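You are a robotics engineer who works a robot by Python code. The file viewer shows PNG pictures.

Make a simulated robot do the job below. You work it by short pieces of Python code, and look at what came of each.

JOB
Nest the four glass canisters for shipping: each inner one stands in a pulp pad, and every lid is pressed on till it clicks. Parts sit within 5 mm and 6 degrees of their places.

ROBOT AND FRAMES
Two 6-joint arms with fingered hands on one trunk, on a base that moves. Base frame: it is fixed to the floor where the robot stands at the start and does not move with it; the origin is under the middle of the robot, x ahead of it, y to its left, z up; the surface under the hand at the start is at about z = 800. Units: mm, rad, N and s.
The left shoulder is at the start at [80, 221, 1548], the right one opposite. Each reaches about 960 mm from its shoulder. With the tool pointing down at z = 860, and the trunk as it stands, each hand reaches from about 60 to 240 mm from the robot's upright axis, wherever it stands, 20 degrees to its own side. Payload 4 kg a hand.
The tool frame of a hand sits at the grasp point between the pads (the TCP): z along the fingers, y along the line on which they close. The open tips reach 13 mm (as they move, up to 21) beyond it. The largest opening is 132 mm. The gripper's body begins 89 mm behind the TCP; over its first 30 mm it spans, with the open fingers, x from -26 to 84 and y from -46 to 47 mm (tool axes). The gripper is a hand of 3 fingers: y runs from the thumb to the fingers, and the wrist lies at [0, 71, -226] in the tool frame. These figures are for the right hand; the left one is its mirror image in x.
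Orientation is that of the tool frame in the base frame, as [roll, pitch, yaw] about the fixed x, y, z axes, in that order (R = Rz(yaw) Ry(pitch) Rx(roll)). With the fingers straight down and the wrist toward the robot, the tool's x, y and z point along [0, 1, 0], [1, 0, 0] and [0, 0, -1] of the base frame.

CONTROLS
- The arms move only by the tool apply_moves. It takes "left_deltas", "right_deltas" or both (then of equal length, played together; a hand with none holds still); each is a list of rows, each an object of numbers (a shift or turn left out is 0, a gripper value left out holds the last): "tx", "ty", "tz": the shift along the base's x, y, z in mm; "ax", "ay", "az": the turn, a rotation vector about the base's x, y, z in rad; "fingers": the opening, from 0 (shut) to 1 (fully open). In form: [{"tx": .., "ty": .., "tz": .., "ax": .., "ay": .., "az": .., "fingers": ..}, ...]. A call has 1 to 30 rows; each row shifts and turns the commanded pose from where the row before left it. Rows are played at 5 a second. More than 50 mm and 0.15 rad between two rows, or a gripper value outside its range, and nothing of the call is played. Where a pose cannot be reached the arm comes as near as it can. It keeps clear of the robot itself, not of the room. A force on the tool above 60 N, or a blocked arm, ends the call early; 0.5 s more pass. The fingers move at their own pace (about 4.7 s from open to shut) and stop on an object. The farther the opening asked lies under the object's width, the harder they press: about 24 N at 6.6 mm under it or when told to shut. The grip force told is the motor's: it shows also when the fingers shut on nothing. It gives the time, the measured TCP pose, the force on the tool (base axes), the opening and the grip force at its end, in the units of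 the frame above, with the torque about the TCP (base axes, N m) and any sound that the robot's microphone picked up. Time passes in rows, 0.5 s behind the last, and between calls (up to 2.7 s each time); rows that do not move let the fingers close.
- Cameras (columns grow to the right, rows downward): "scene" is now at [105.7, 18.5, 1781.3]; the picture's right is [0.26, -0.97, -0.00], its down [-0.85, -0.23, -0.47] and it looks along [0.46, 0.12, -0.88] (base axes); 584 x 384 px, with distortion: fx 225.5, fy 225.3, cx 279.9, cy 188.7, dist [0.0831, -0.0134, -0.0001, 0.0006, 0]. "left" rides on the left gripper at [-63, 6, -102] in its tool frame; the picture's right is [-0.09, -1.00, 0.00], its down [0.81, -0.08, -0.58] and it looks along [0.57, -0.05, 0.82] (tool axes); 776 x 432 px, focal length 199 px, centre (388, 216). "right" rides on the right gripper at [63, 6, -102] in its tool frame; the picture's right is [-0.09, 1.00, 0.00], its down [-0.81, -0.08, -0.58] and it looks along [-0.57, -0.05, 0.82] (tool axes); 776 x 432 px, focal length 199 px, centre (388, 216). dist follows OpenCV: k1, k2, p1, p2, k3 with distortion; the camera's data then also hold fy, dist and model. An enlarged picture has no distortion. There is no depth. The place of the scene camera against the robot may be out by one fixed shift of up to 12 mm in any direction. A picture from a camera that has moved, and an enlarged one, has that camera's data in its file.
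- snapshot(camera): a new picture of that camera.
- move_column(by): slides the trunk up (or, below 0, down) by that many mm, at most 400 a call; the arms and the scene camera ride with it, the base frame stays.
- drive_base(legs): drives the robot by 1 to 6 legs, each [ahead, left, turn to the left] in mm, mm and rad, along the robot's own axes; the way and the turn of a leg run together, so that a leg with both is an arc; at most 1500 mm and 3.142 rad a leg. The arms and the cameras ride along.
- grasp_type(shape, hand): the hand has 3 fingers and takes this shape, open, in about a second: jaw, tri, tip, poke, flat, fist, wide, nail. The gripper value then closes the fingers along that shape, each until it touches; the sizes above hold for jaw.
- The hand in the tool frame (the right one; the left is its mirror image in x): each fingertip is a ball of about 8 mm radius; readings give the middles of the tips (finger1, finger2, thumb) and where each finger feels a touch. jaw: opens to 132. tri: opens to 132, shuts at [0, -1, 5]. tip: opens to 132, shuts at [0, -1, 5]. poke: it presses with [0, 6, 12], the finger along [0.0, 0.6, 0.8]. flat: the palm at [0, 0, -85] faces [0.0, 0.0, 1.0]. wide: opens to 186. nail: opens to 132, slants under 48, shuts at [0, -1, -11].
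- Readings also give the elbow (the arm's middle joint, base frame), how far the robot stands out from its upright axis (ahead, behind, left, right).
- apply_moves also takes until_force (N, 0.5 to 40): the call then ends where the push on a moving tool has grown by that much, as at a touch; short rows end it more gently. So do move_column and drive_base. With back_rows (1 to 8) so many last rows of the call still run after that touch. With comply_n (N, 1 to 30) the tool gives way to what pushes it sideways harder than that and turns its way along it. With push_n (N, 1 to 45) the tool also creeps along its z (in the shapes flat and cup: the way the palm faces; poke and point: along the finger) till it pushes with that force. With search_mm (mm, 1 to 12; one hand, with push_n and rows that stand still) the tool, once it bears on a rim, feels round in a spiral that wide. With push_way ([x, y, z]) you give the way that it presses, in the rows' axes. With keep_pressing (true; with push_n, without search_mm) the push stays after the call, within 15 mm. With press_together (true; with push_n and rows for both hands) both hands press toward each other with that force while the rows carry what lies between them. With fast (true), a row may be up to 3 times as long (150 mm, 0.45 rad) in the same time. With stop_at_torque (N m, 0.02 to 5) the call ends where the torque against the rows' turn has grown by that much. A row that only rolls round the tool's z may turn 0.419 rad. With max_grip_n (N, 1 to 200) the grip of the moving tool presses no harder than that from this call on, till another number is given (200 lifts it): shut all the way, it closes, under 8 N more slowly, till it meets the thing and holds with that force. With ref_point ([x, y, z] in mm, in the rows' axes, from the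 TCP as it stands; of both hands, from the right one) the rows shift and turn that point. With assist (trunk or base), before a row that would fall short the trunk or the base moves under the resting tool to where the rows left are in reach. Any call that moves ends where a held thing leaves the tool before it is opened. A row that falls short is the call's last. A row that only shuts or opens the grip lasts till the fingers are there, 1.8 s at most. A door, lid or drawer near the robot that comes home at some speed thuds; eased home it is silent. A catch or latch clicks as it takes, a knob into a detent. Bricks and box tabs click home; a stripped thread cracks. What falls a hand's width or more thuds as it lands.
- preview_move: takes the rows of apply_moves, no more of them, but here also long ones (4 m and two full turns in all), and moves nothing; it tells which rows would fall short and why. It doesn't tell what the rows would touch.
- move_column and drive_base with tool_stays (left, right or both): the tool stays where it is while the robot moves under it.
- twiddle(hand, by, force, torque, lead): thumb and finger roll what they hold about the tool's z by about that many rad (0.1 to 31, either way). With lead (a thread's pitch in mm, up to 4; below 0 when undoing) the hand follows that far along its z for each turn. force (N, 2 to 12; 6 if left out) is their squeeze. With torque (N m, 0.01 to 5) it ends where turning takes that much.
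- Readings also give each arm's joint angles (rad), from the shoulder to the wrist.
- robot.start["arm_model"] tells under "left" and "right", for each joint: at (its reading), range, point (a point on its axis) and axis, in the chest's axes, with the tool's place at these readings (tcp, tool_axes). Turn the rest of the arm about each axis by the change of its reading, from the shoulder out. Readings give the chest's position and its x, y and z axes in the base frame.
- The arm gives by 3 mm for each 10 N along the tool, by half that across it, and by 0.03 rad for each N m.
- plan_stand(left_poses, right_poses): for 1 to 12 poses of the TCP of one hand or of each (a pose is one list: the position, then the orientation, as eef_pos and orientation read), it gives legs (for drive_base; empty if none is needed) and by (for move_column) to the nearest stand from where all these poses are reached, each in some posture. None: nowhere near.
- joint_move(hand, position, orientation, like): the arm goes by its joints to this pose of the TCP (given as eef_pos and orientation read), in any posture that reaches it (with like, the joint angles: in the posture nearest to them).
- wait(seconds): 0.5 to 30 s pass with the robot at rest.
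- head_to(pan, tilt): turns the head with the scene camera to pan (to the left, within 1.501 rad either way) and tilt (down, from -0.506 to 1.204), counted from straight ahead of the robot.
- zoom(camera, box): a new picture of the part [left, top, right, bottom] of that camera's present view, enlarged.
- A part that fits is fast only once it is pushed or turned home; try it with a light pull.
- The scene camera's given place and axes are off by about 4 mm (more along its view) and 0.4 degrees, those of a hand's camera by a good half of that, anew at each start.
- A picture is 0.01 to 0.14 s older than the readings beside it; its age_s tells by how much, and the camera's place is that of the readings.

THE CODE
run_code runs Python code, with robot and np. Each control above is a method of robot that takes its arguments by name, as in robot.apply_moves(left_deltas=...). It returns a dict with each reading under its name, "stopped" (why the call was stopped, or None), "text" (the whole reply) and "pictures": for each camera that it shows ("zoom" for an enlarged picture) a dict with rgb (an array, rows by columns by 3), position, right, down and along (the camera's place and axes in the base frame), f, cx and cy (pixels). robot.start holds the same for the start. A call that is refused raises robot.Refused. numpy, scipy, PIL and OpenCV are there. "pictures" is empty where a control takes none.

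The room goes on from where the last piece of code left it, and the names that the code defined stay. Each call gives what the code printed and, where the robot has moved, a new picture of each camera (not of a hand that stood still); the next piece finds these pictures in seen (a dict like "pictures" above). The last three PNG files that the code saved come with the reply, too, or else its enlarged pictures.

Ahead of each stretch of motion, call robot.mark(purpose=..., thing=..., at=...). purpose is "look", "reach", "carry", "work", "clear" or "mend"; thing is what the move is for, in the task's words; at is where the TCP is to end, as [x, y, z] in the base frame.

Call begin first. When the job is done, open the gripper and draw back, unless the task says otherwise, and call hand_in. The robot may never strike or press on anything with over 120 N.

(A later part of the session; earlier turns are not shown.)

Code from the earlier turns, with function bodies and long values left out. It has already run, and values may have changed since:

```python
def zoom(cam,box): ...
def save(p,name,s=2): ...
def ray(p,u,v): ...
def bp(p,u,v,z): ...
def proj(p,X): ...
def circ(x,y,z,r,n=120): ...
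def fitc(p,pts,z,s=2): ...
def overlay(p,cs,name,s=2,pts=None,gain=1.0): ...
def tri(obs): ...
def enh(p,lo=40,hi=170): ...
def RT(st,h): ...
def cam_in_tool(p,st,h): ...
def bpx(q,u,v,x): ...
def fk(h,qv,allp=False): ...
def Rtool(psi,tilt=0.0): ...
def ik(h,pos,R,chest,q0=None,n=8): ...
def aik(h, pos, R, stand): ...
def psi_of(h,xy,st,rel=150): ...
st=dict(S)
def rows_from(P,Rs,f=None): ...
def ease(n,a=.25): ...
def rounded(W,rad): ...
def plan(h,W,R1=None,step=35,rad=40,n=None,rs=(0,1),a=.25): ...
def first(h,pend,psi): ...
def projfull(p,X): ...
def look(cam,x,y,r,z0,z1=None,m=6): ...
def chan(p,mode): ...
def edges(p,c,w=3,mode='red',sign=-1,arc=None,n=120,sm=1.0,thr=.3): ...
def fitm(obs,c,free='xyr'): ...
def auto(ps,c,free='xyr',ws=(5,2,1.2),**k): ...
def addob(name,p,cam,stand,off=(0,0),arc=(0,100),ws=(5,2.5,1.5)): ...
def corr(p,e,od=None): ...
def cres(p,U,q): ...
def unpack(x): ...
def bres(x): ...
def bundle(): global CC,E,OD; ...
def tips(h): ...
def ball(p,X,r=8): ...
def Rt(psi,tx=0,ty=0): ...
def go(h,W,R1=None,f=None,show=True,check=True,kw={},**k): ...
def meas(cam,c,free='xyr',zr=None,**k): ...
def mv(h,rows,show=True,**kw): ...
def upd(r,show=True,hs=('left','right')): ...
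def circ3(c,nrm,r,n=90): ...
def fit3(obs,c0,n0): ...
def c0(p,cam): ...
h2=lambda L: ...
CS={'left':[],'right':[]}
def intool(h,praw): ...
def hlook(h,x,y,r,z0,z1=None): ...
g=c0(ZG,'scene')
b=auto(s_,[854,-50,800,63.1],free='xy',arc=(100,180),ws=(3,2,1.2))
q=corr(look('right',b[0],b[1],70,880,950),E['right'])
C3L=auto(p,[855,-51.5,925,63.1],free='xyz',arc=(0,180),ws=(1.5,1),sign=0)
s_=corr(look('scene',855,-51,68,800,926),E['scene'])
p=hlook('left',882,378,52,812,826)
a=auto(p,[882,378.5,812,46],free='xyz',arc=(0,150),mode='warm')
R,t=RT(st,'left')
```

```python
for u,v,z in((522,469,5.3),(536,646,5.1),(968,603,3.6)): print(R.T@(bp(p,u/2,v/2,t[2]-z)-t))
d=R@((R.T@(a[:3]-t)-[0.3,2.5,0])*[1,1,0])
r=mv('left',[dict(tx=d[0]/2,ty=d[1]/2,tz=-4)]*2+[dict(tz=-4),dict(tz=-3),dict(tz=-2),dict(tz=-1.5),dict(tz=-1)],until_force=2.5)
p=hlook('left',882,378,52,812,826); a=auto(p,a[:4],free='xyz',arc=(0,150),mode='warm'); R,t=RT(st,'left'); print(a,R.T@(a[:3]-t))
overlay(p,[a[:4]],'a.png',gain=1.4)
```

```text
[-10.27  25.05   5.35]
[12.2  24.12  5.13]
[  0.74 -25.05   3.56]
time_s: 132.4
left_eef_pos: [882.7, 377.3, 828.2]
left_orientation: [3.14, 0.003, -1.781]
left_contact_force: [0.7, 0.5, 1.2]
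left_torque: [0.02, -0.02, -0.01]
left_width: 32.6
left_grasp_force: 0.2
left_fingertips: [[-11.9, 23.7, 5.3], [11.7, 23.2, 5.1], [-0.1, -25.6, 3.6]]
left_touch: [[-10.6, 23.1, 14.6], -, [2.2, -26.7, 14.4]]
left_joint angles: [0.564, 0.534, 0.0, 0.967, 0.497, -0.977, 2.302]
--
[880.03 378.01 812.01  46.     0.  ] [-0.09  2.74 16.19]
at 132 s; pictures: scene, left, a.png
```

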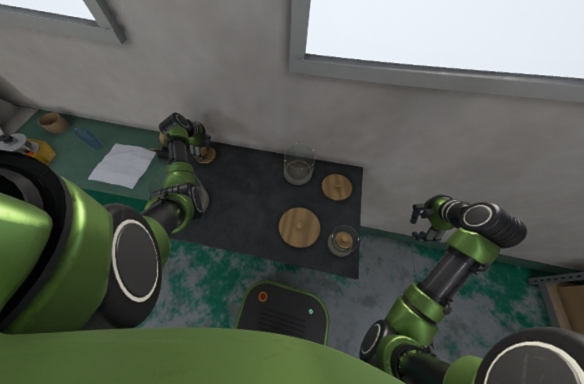

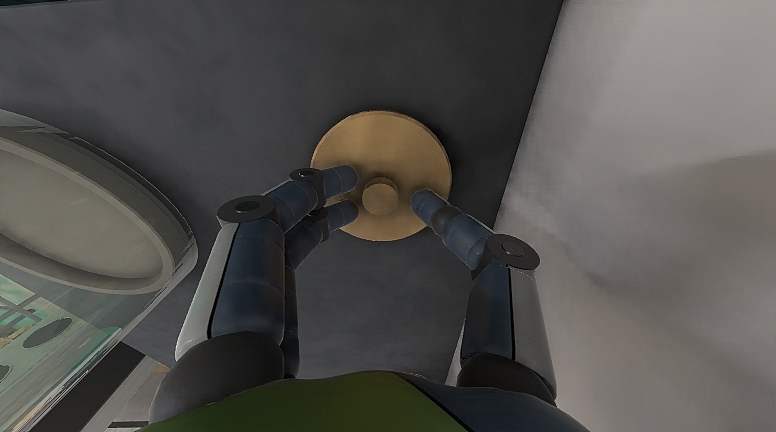

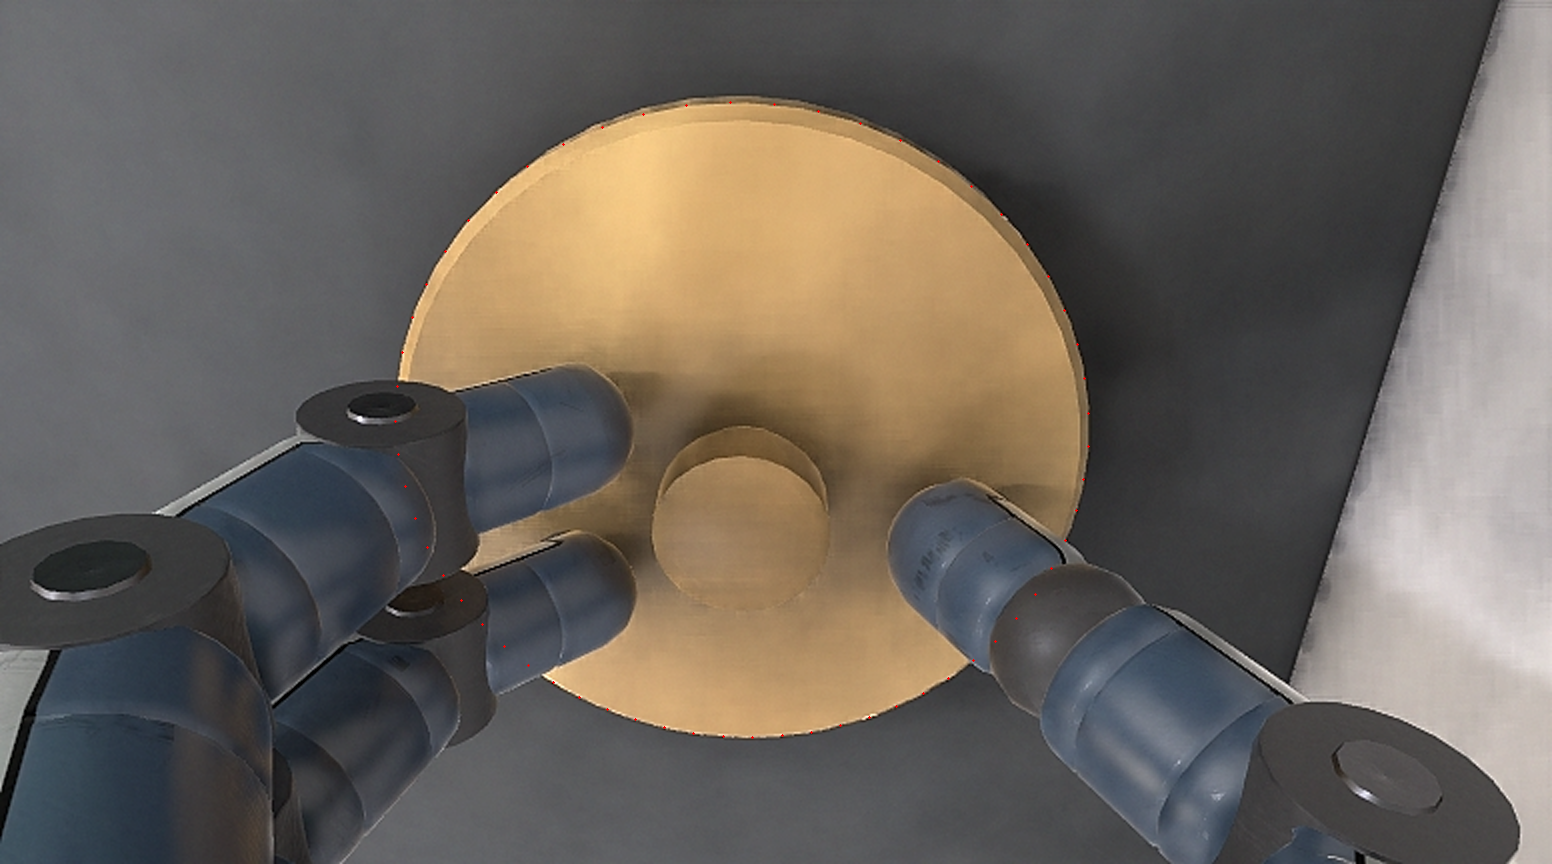

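```python
r=mv('left',[dict(fingers=0,tx=.1,ty=.5),{},{},{}],max_grip_n=16)
if r['stopped']: r=mv('left',[dict(fingers=0),{}])
p=hlook('left',882,378,52,812,826); a=auto(p,a[:4],free='xyz',arc=(0,150),mode='warm'); R,t=RT(st,'left'); print(a,R.T@(a[:3]-t))
overlay(p,[a[:4]],'a.png',gain=1.4)
```

```text
time_s: 134.6
left_eef_pos: [882.7, 377.4, 827.8]
left_orientation: [3.138, 0.003, -1.781]
left_contact_force: [0.4, 0.2, 1.4]
left_mean force: [-0.27, 0.21, 1.96]
left_torque: [0.07, 0.03, 0.02]
left_width: 14.1
left_grasp_force: 16.4
left_fingertips: [[-12.0, 14.7, 4.9], [11.9, 12.9, 5.1], [0.0, -14.7, 3.5]]
left_touch: [[-9.2, 11.3, 7.0], [8.2, 9.0, 5.4], [0.3, -8.9, 5.0]]
left_joint angles: [0.564, 0.536, 0.0, 0.963, 0.496, -0.977, 2.302]
--
[880.54 377.66 812.07  46.     0.  ] [ 0.24  2.11 15.74]
at 135 s; pictures: scene, left, a.png
```

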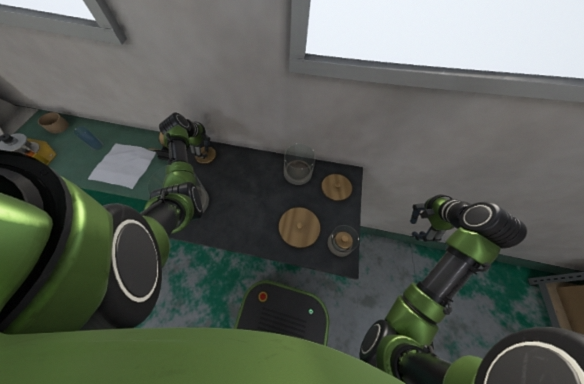

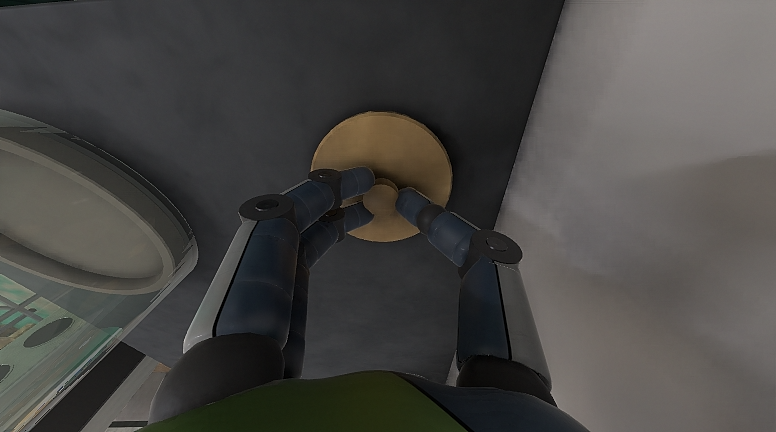

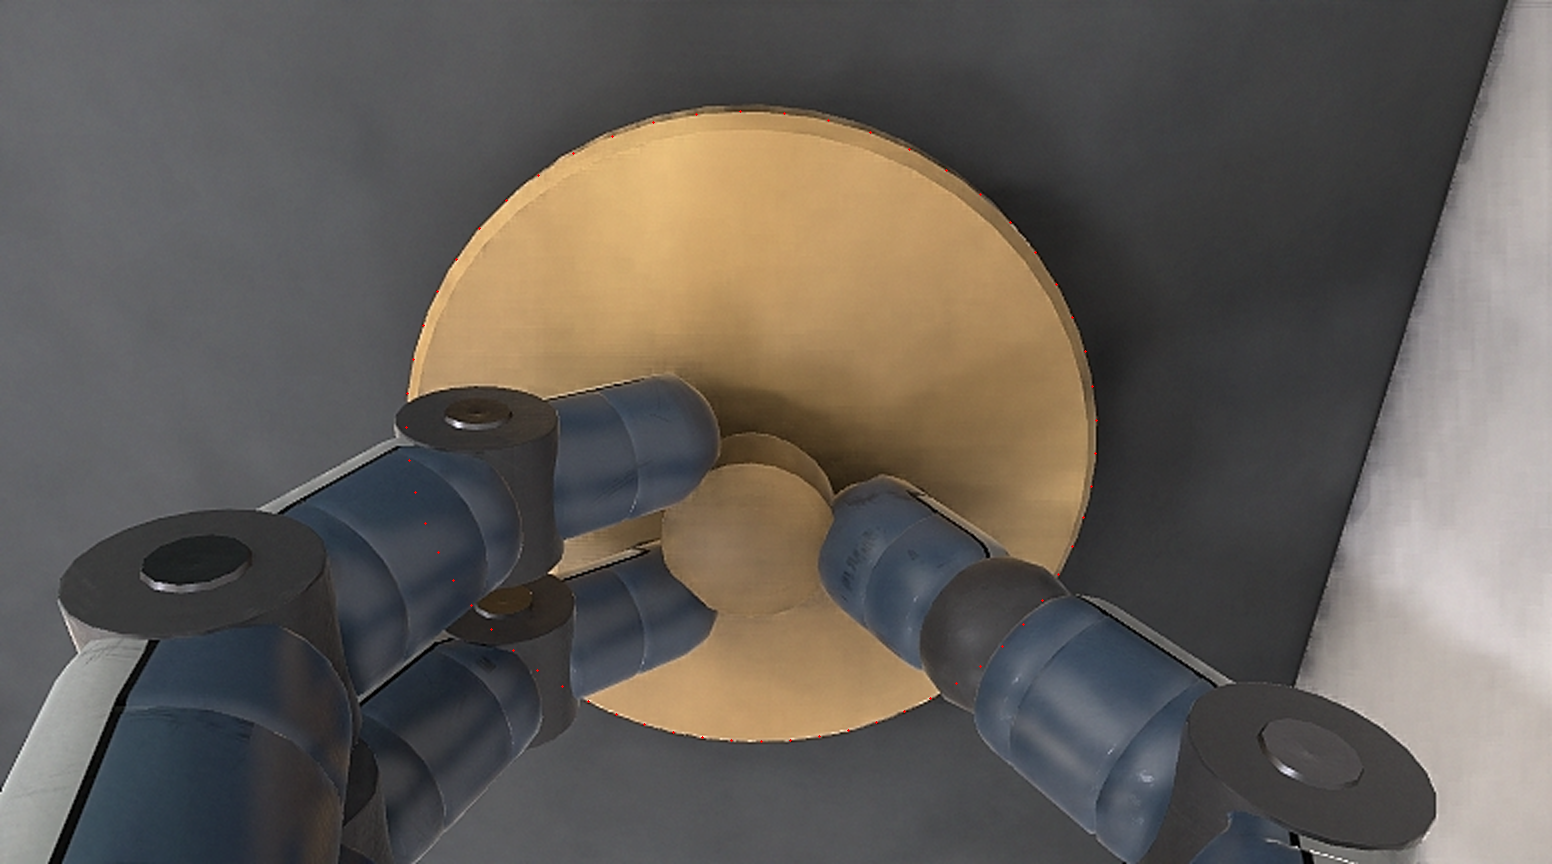

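```python
s_=corr(look('scene',563,-244,50,800,890),E['scene']); b=auto(s_,[563,-245,800,46.2],free='xy',arc=(95,180),ws=(3,2,1.2)); print('C2 bot scene',b)
robot.mark(purpose='carry',thing='second lid',at=[563,-247,907])
R1_=Rt(97); tgt=np.array([b[0]+.5,b[1]-.5,0])-R1_@[.2,2.1,0]
r=go('left',[[882.7,377.4,945],[tgt[0],tgt[1],945],[tgt[0],tgt[1],922]],R1_,rad=[90,20],rs=(.12,.9),step=40,a=.2)
R,t=RT(st,'left')
p=hlook('left',b[0],b[1],54,800,906); a=auto(p,[*(t+R@[.2,2.1,15.8]),46],free='xyz',arc=(0,150),mode='warm'); print(a,R.T@(a[:3]-t))
c=auto(p,[b[0],b[1],800,46.2],free='xy',arc=(125,180),ws=(4,2,1.2)); print('bot',c)
cs=[a[:4],c[:4],(c[0],c[1],885,46.2)]
overlay(p,cs,'a.png',gain=1.4)
q=corr(look('right',b[0],b[1],52,800,910),E['right']); overlay(q,cs,'b.png',gain=1.4)
```

```text
C2 bot scene [ 563.46 -245.84  800.     46.2     0.04]
time_s: 141.0
left_eef_pos: [566.4, -248.3, 921.0]
left_orientation: [-3.136, -0.005, -3.019]
left_contact_force: [-0.1, -0.4, -0.6]
left_torque: [-0.01, 0.01, -0.02]
left_width: 14.1
left_grasp_force: 16.1
left_fingertips: [[-12.0, 14.7, 4.9], [12.6, 12.5, 3.9], [0.0, -14.7, 3.5]]
left_touch: [[-8.2, 10.0, 5.9], [7.9, 9.1, 3.8], [1.3, -10.5, 5.0]]
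left_joint angles: [-0.799, 0.096, 0.0, 1.869, 0.356, -1.351, 2.634]
--
[ 565.65 -246.82  905.69   46.      0.11] [ 0.48  1.65 15.3 ]
bot [ 564.69 -243.43  800.     46.2     0.01]
at 141 s; pictures: scene, left, a.png, b.png
```

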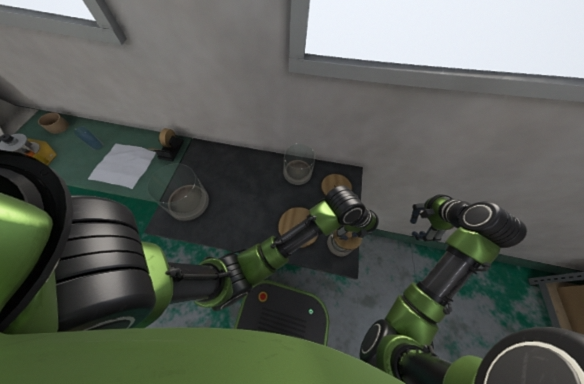

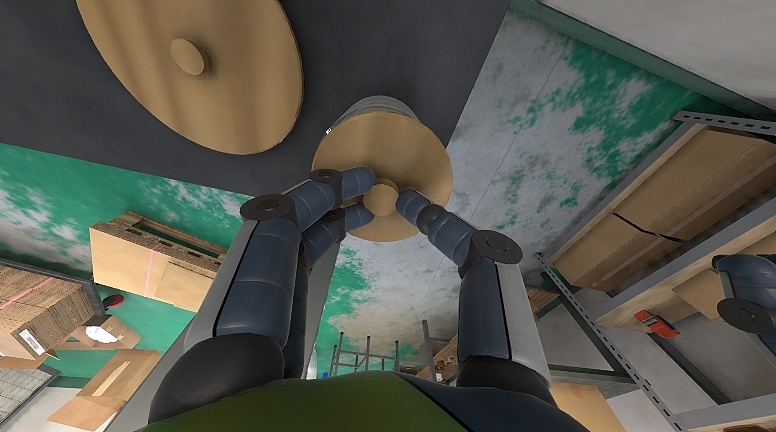

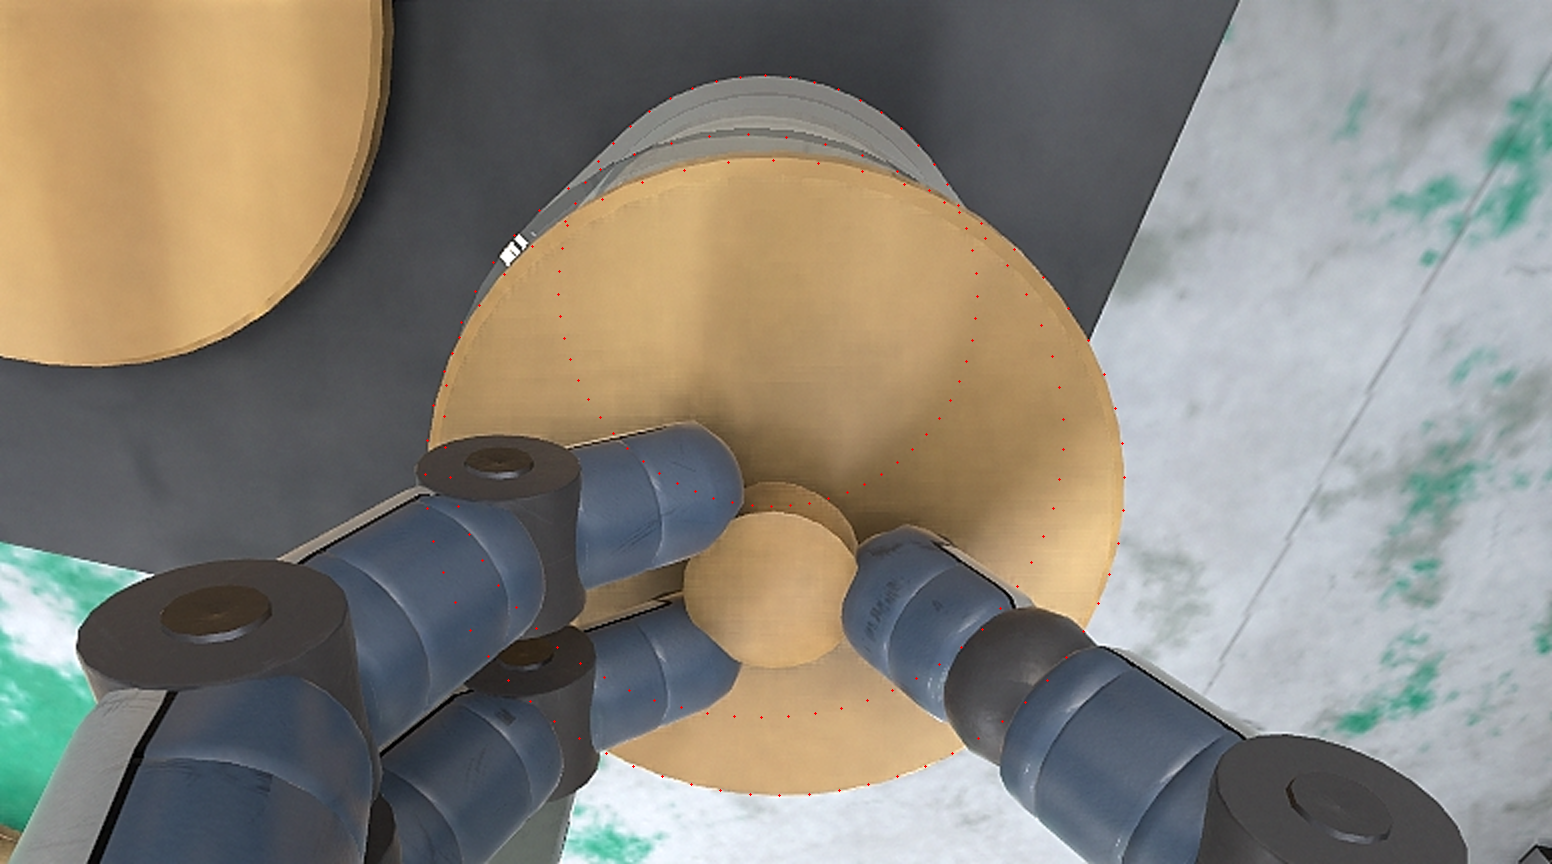

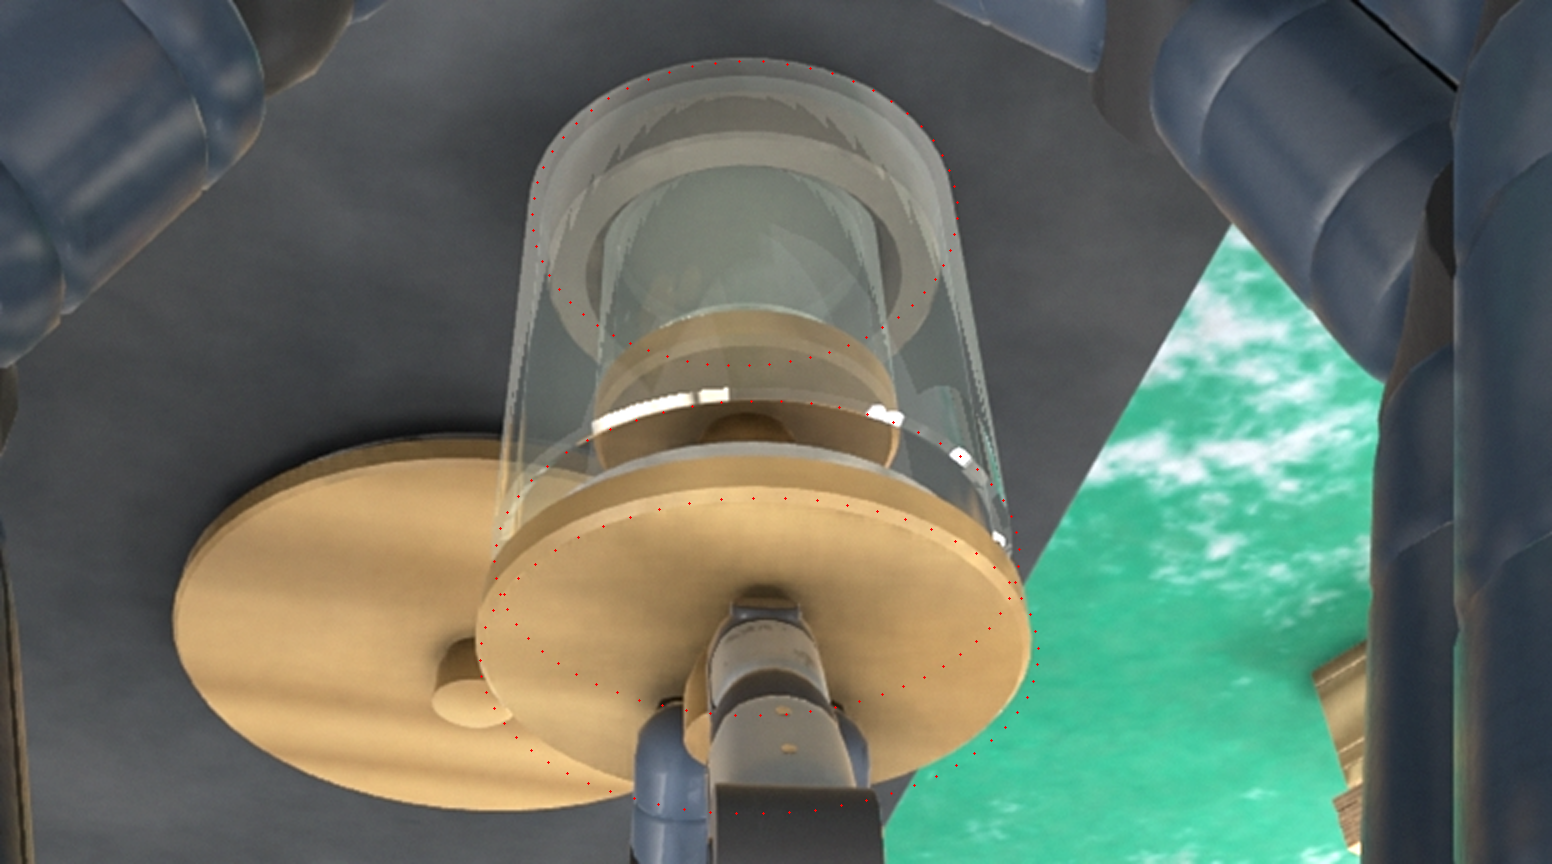

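```python
r=mv('left',[dict(tx=-.5,ty=1.8,tz=-1.5),dict(tx=-.4,ty=1.6,tz=-2.5),dict(tz=-3)]+[dict(tz=-2)]*6,until_force=5)
R,t=RT(st,'left')
p=hlook('left',b[0],b[1],54,800,896); a=auto(p,[*(t+R@[.4,1.8,15.5]),46],free='xyz',arc=(0,150),mode='warm'); print(a,R.T@(a[:3]-t))
c=auto(p,c[:4],free='xy',arc=(125,180),ws=(4,2,1.2)); print('bot',c)
if a[2]<893.5 and np.hypot(*(a[:2]-c[:2]))<1.6:
    robot.mark(purpose='work',thing='second lid',at=[float(t[0]),float(t[1]),float(t[2]-2)])
    r=mv('left',[{}]*5,push_n=20)
q=corr(look('right',b[0],b[1],52,800,910),E['right']); overlay(q,[],'b.png',gain=1.4)
```

```text
time_s: 143.3
left_eef_pos: [565.0, -245.5, 908.8]
left_orientation: [-3.136, -0.007, -3.019]
left_contact_force: [-0.3, -1.0, 0.3]
left_torque: [-0.01, 0.02, -0.02]
left_width: 14.9
left_grasp_force: 16.2
left_fingertips: [[-12.0, 14.7, 4.9], [11.9, 12.0, 3.9], [0.0, -14.7, 3.5]]
left_touch: [[-8.0, 9.8, 7.5], [7.8, 9.4, 3.9], [0.0, -10.4, 3.2]]
left_joint angles: [-0.796, 0.079, 0.0, 1.852, 0.36, -1.319, 2.616]
stopped in row 9 (left hand): the force on the tool changed by as much as was asked; the commanded pose now lies on the row's line, as far along as the tool got
--
[ 564.35 -244.35  893.39   46.      0.09] [ 0.4   1.31 15.41]
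bot [ 563.76 -244.74  800.     46.2     0.01]
time_s: 144.7
left_eef_pos: [566.5, -245.4, 907.1]
left_orientation: [-3.129, 0.001, -3.02]
left_contact_force: [-1.4, 1.1, 19.0]
left_mean force: [-1.06, 0.59, 12.77]
left_torque: [0.13, -0.07, 0.03]
left_width: 15.6
left_grasp_force: 15.8
left_fingertips: [[-12.4, 13.8, 4.8], [12.2, 12.9, 3.7], [0.0, -14.7, 3.5]]
left_touch: [[-10.4, 10.9, 9.5], [8.9, 9.9, 6.0], [0.4, -10.6, 6.8]]
left_joint angles: [-0.798, 0.077, 0.0, 1.845, 0.36, -1.304, 2.613]
heard: snap
--
at 145 s; pictures: scene, left, b.png
```

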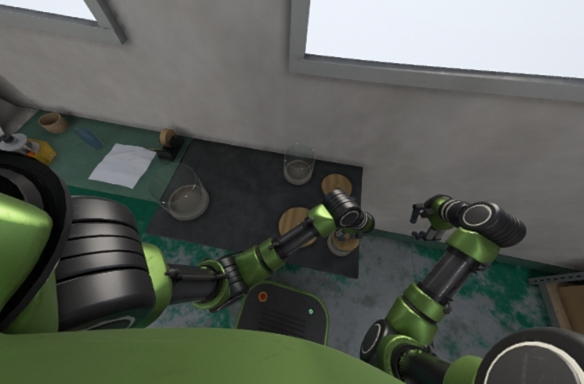

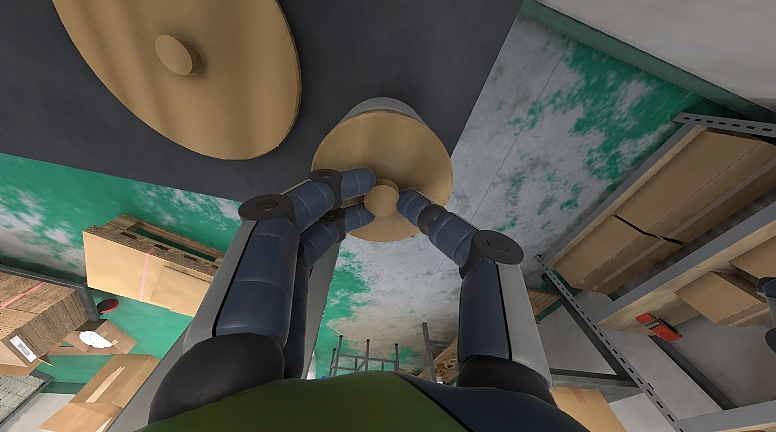

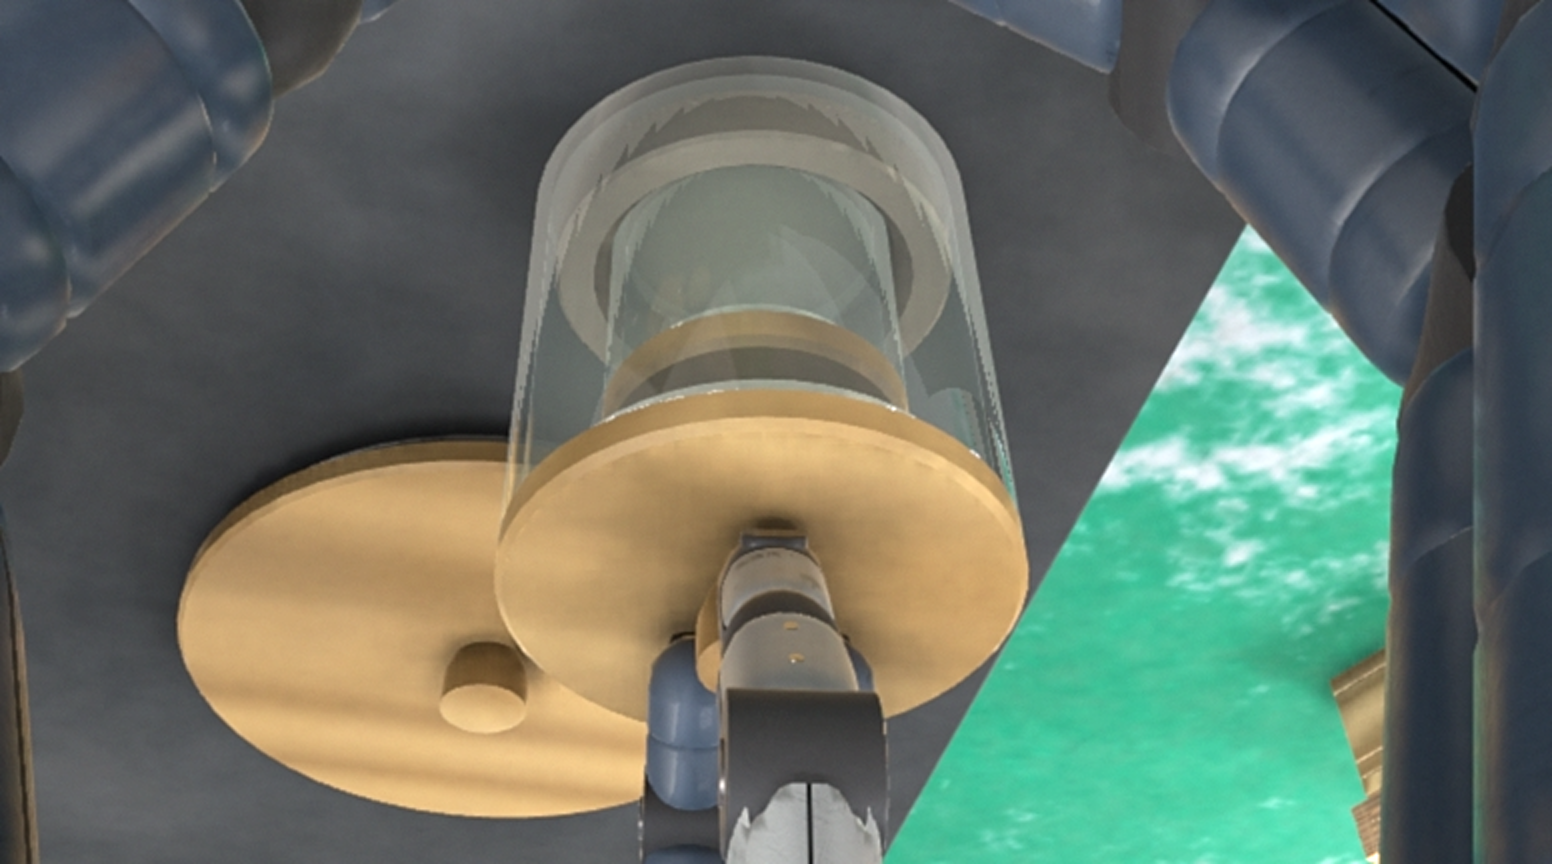

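```python
robot.mark(purpose='carry',thing='second canister',at=[857,-54,917])
r=mv('left',[dict(tz=4,fingers=0),dict(tz=5),dict(tz=4),dict(tz=4),{},{},{}],max_grip_n=22)
R,t=RT(st,'left')
p=hlook('left',b[0],b[1],54,800,900); a=auto(p,[*(t+R@[.4,1.8,15.5]),46],free='xyz',arc=(0,150),mode='warm'); print(a,R.T@(a[:3]-t))
c=auto(p,[a[0],a[1],a[2]-91.5,46.2],free='xy',arc=(125,180),ws=(4,2,1.2)); print('bot',c)
overlay(p,[a[:4],c[:4]],'a.png',gain=1.4)
q=corr(look('right',b[0],b[1],52,800,910),E['right']); overlay(q,[],'b.png',gain=1.4)
```

```text
time_s: 146.1
left_eef_pos: [565.0, -245.0, 912.7]
left_orientation: [-3.136, -0.002, -3.019]
left_contact_force: [0.3, 1.3, -4.5]
left_mean force: [0.15, 0.13, -4.23]
left_torque: [0.0, 0.01, -0.03]
left_width: 14.9
left_grasp_force: 21.9
left_fingertips: [[-12.2, 13.3, 5.0], [12.3, 11.9, 4.8], [0.0, -14.7, 3.5]]
left_touch: [[-8.1, 10.3, 4.9], [7.5, 8.8, 3.6], [-0.3, -9.6, 3.4]]
left_joint angles: [-0.799, 0.077, 0.0, 1.866, 0.353, -1.33, 2.623]
--
[ 564.32 -243.85  897.39   46.      0.11] [ 0.51  1.32 15.3 ]
bot [ 563.25 -245.23  805.89   46.2     0.01]
at 146 s; pictures: scene, left, a.png, b.png
```

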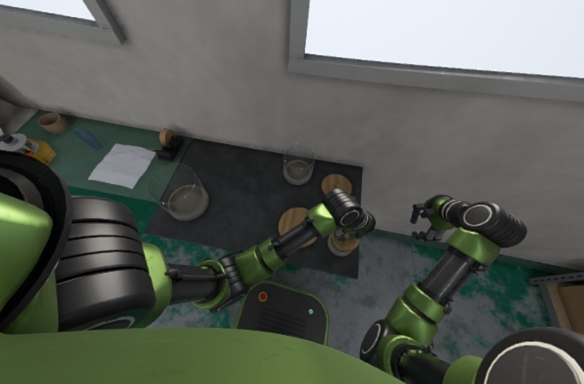

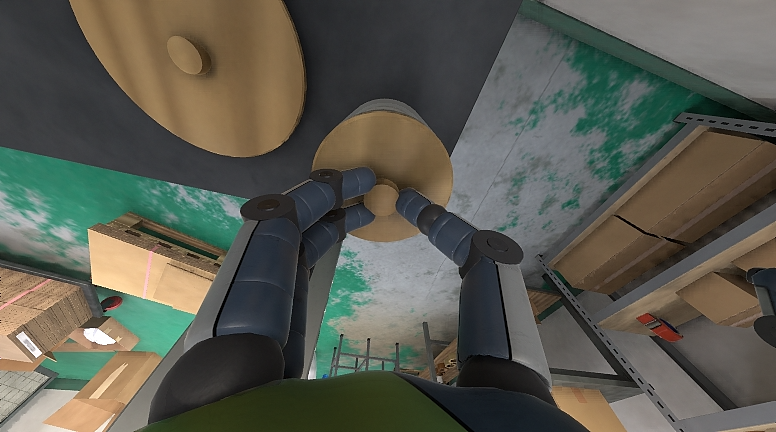

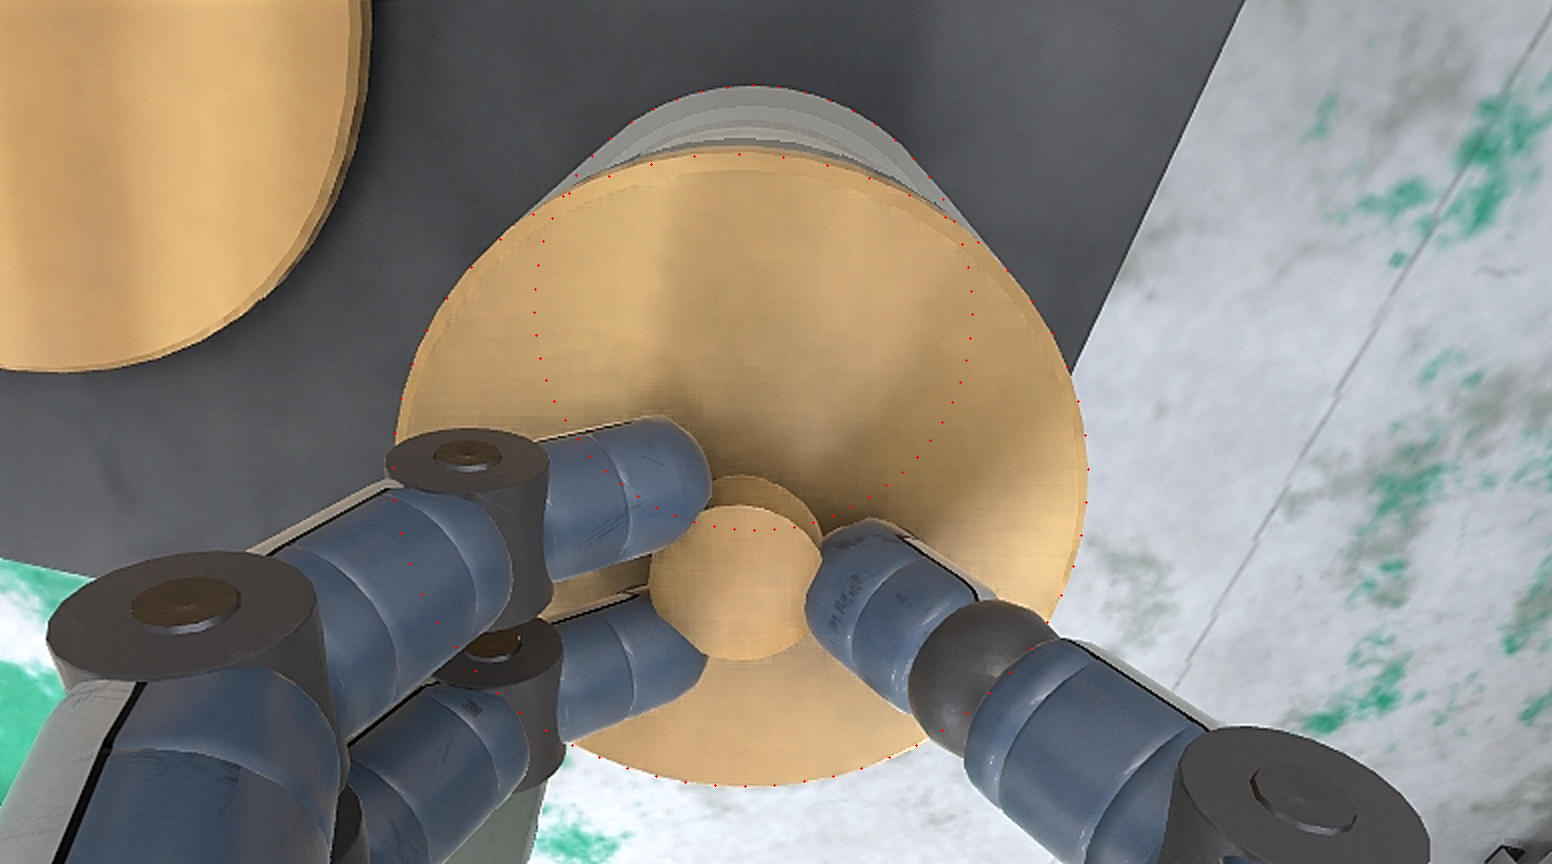

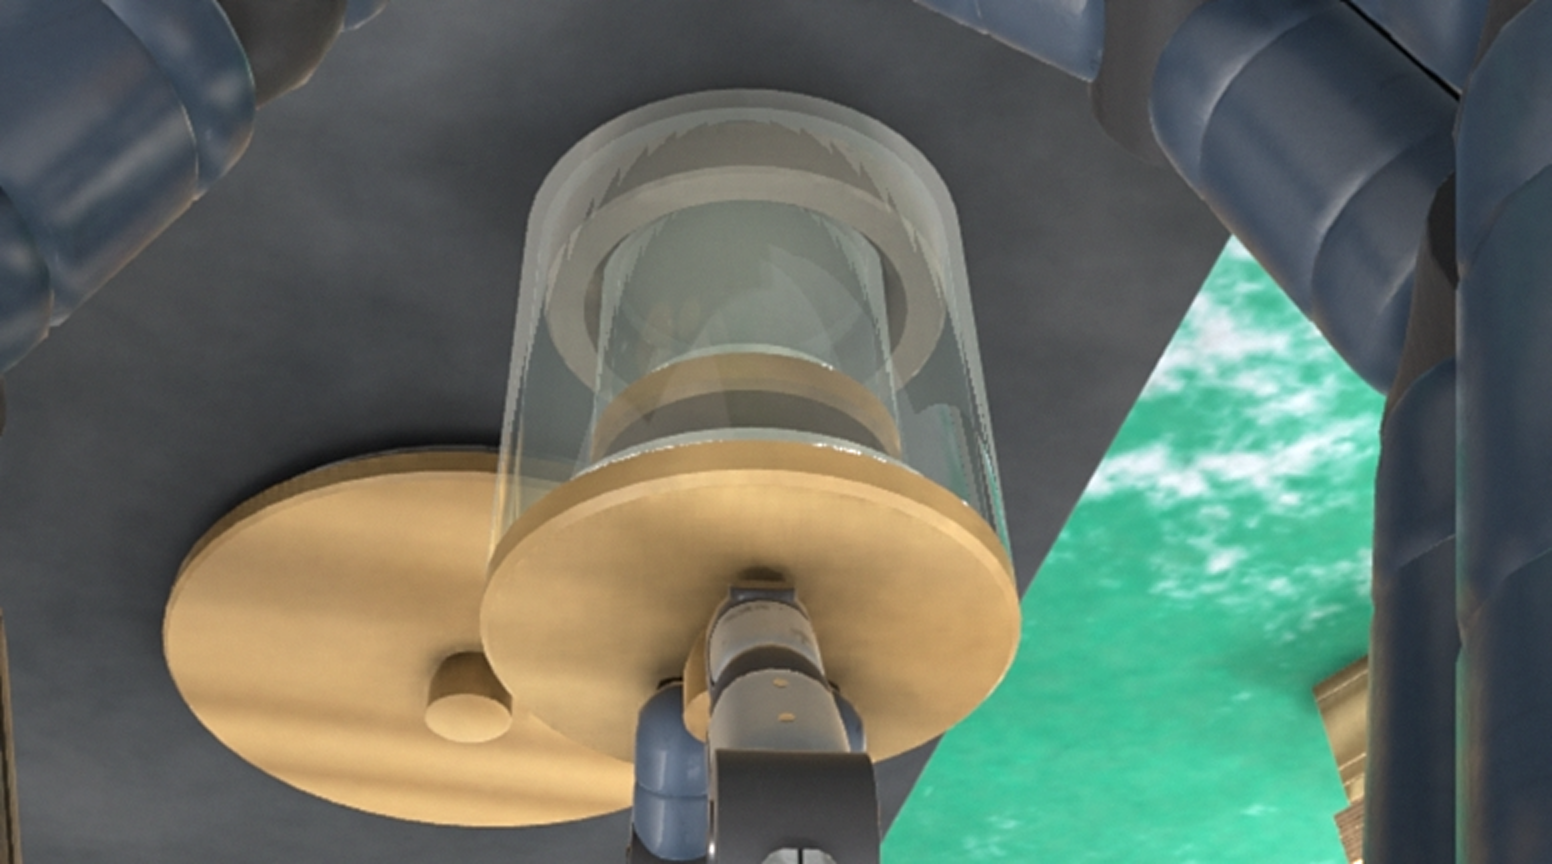

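```python
R1_=Rt(135); tgt=np.array([855.3,-52.8,0])-R1_@[.8,.8,0]
r=go('left',[[565,-245,965],[745,-126,1055],[tgt[0],tgt[1],1055],[tgt[0],tgt[1],940]],R1_,rad=[30,40,18],rs=(.1,.7),n=30,a=.17)
R,t=RT(st,'left')
p=hlook('left',855,-52,68,800,926); a=auto(p,[*(t+R@[.4,1.8,15.5]),46],free='xyz',arc=(0,150),mode='warm'); print(a,R.T@(a[:3]-t))
c=auto(p,[a[0],a[1],a[2]-91.5,46.2],free='xy',arc=(125,180),ws=(3,2,1.2)); print('bot',c)
rim=auto(p,[856,-52,924.8,63.1],free='xy',arc=(70,180),ws=(3,1.5,1)); print('rim',rim)
pad=auto(p,[rim[0]-1.4,rim[1]-1.2,817.5,50],free='xy',arc=(120,180),ws=(1.6,1),sign=1); print('pad',pad)
overlay(p,[a[:4],c[:4],rim[:4],pad[:4]],'a.png',gain=1.6)
s_=corr(look('scene',855,-51,68,800,926),E['scene']); overlay(s_,[],'c.png',gain=1.5)
```

```text
time_s: 152.5
left_eef_pos: [856.6, -51.9, 942.1]
left_orientation: [-3.14, 0.0, -2.357]
left_contact_force: [0.7, 0.0, -3.9]
left_torque: [0.02, -0.02, 0.01]
left_width: 14.9
left_grasp_force: 21.9
left_fingertips: [[-11.6, 13.0, 5.2], [12.3, 11.9, 4.8], [0.0, -14.7, 3.5]]
left_touch: [[-8.4, 9.7, 5.0], [8.2, 9.4, 3.3], [-0.5, -9.2, 3.6]]
left_joint angles: [-0.175, 0.4, 0.0, 1.513, 0.33, -1.293, 2.648]
--
[855.29 -51.32 926.74  46.     0.09] [ 0.52  1.36 15.36]
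bot [855.35 -52.67 835.24  46.2    0.02]
rim [855.88 -52.03 924.8   63.1    0.1 ]
pad [855.5  -52.73 817.5   50.     0.13]
at 152 s; pictures: scene, left, a.png, c.png
```

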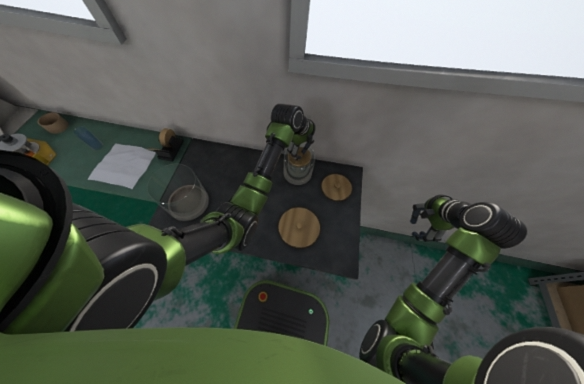

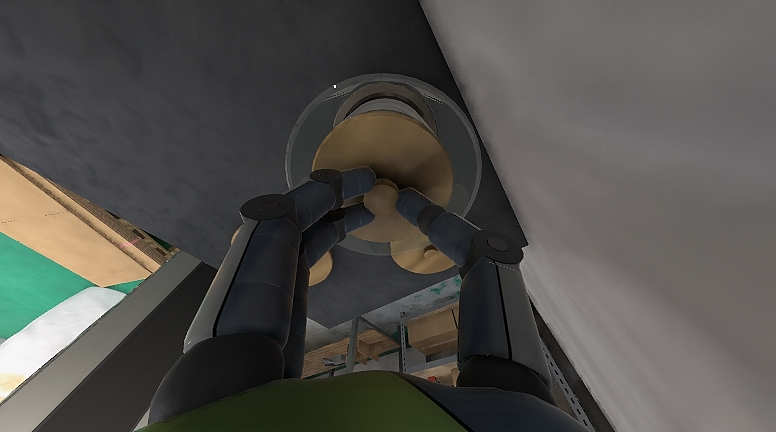

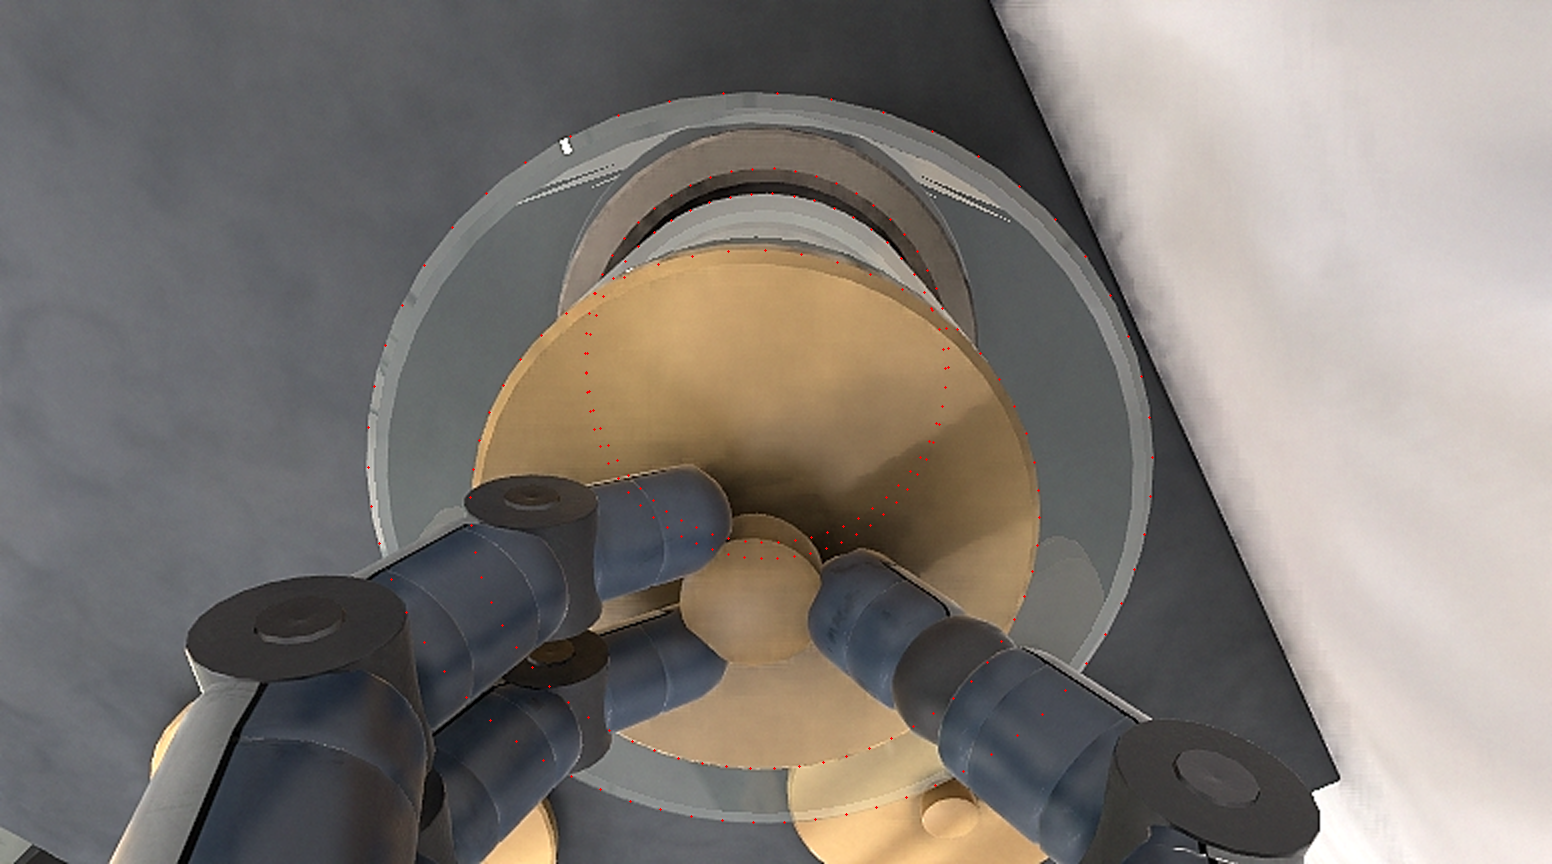

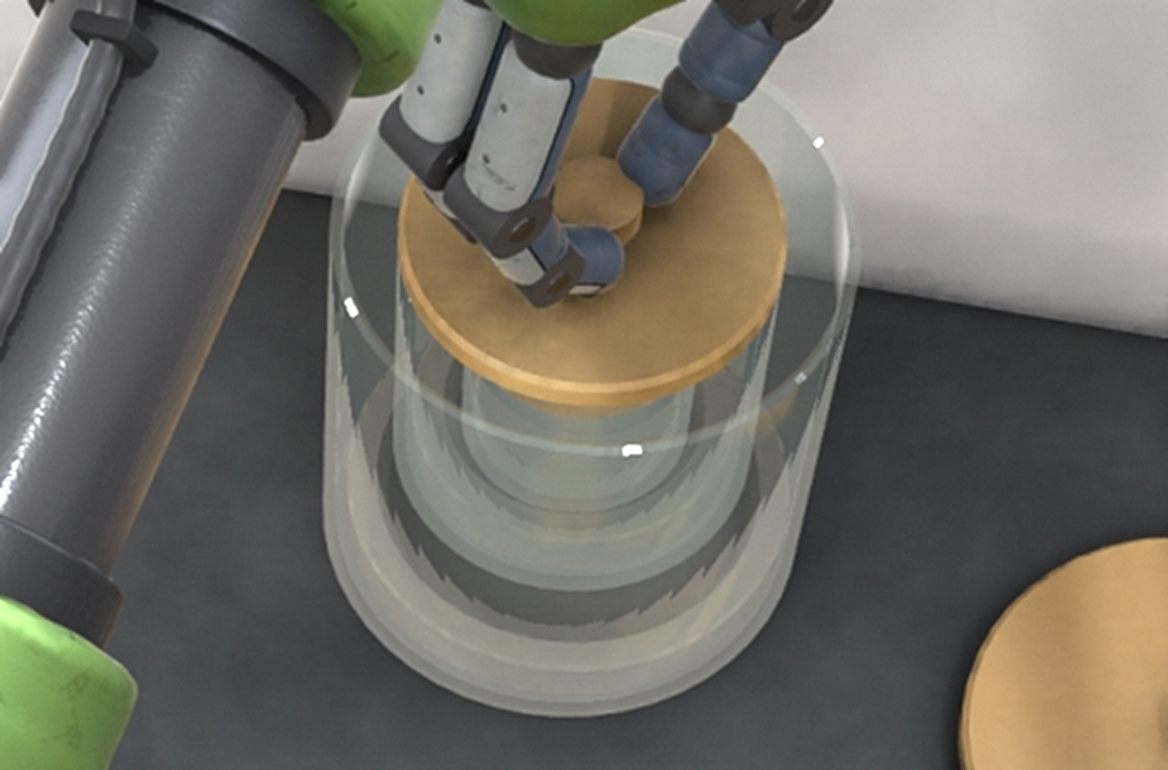

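```python
r=mv('left',[dict(tz=-5)]*3+[dict(tz=-3)]*3+[dict(tz=-1.5)]*5,until_force=7)
R,t=RT(st,'left')
p=hlook('left',855,-52,68,800,926); a=auto(p,[*(t+R@[.4,1.8,15.5]),46],free='xyz',arc=(0,150),mode='warm'); print(a,R.T@(a[:3]-t))
rim=auto(p,[856,-52,924.8,63.1],free='xy',arc=(70,180),ws=(3,1.5,1)); print('rim',rim)
overlay(p,[a[:4],rim[:4]],'a.png',gain=1.6)
s_=corr(look('scene',855,-51,68,800,926),E['scene']); overlay(s_,[],'c.png',gain=1.5)
```

```text
time_s: 155.2
left_eef_pos: [857.6, -52.4, 916.4]
left_orientation: [-3.142, 0.0, -2.357]
left_contact_force: [0.1, -0.1, -1.3]
left_torque: [0.01, -0.01, 0.01]
left_width: 15.0
left_grasp_force: 22.2
left_fingertips: [[-11.9, 12.5, 4.4], [12.3, 11.9, 4.8], [0.0, -14.7, 3.5]]
left_touch: [[-8.5, 9.7, 4.9], [7.8, 9.2, 3.8], [-0.2, -9.7, 3.8]]
left_joint angles: [-0.176, 0.387, 0.0, 1.456, 0.337, -1.223, 2.623]
stopped in row 11 (left hand): the force on the tool changed by as much as was asked; the commanded pose now lies on the row's line, as far along as the tool got
--
[856.22 -51.68 900.96  46.     0.09] [ 0.47  1.48 15.44]
rim [856.11 -51.04 924.8   63.1    0.12]
at 155 s; pictures: scene, left, a.png, c.png
```

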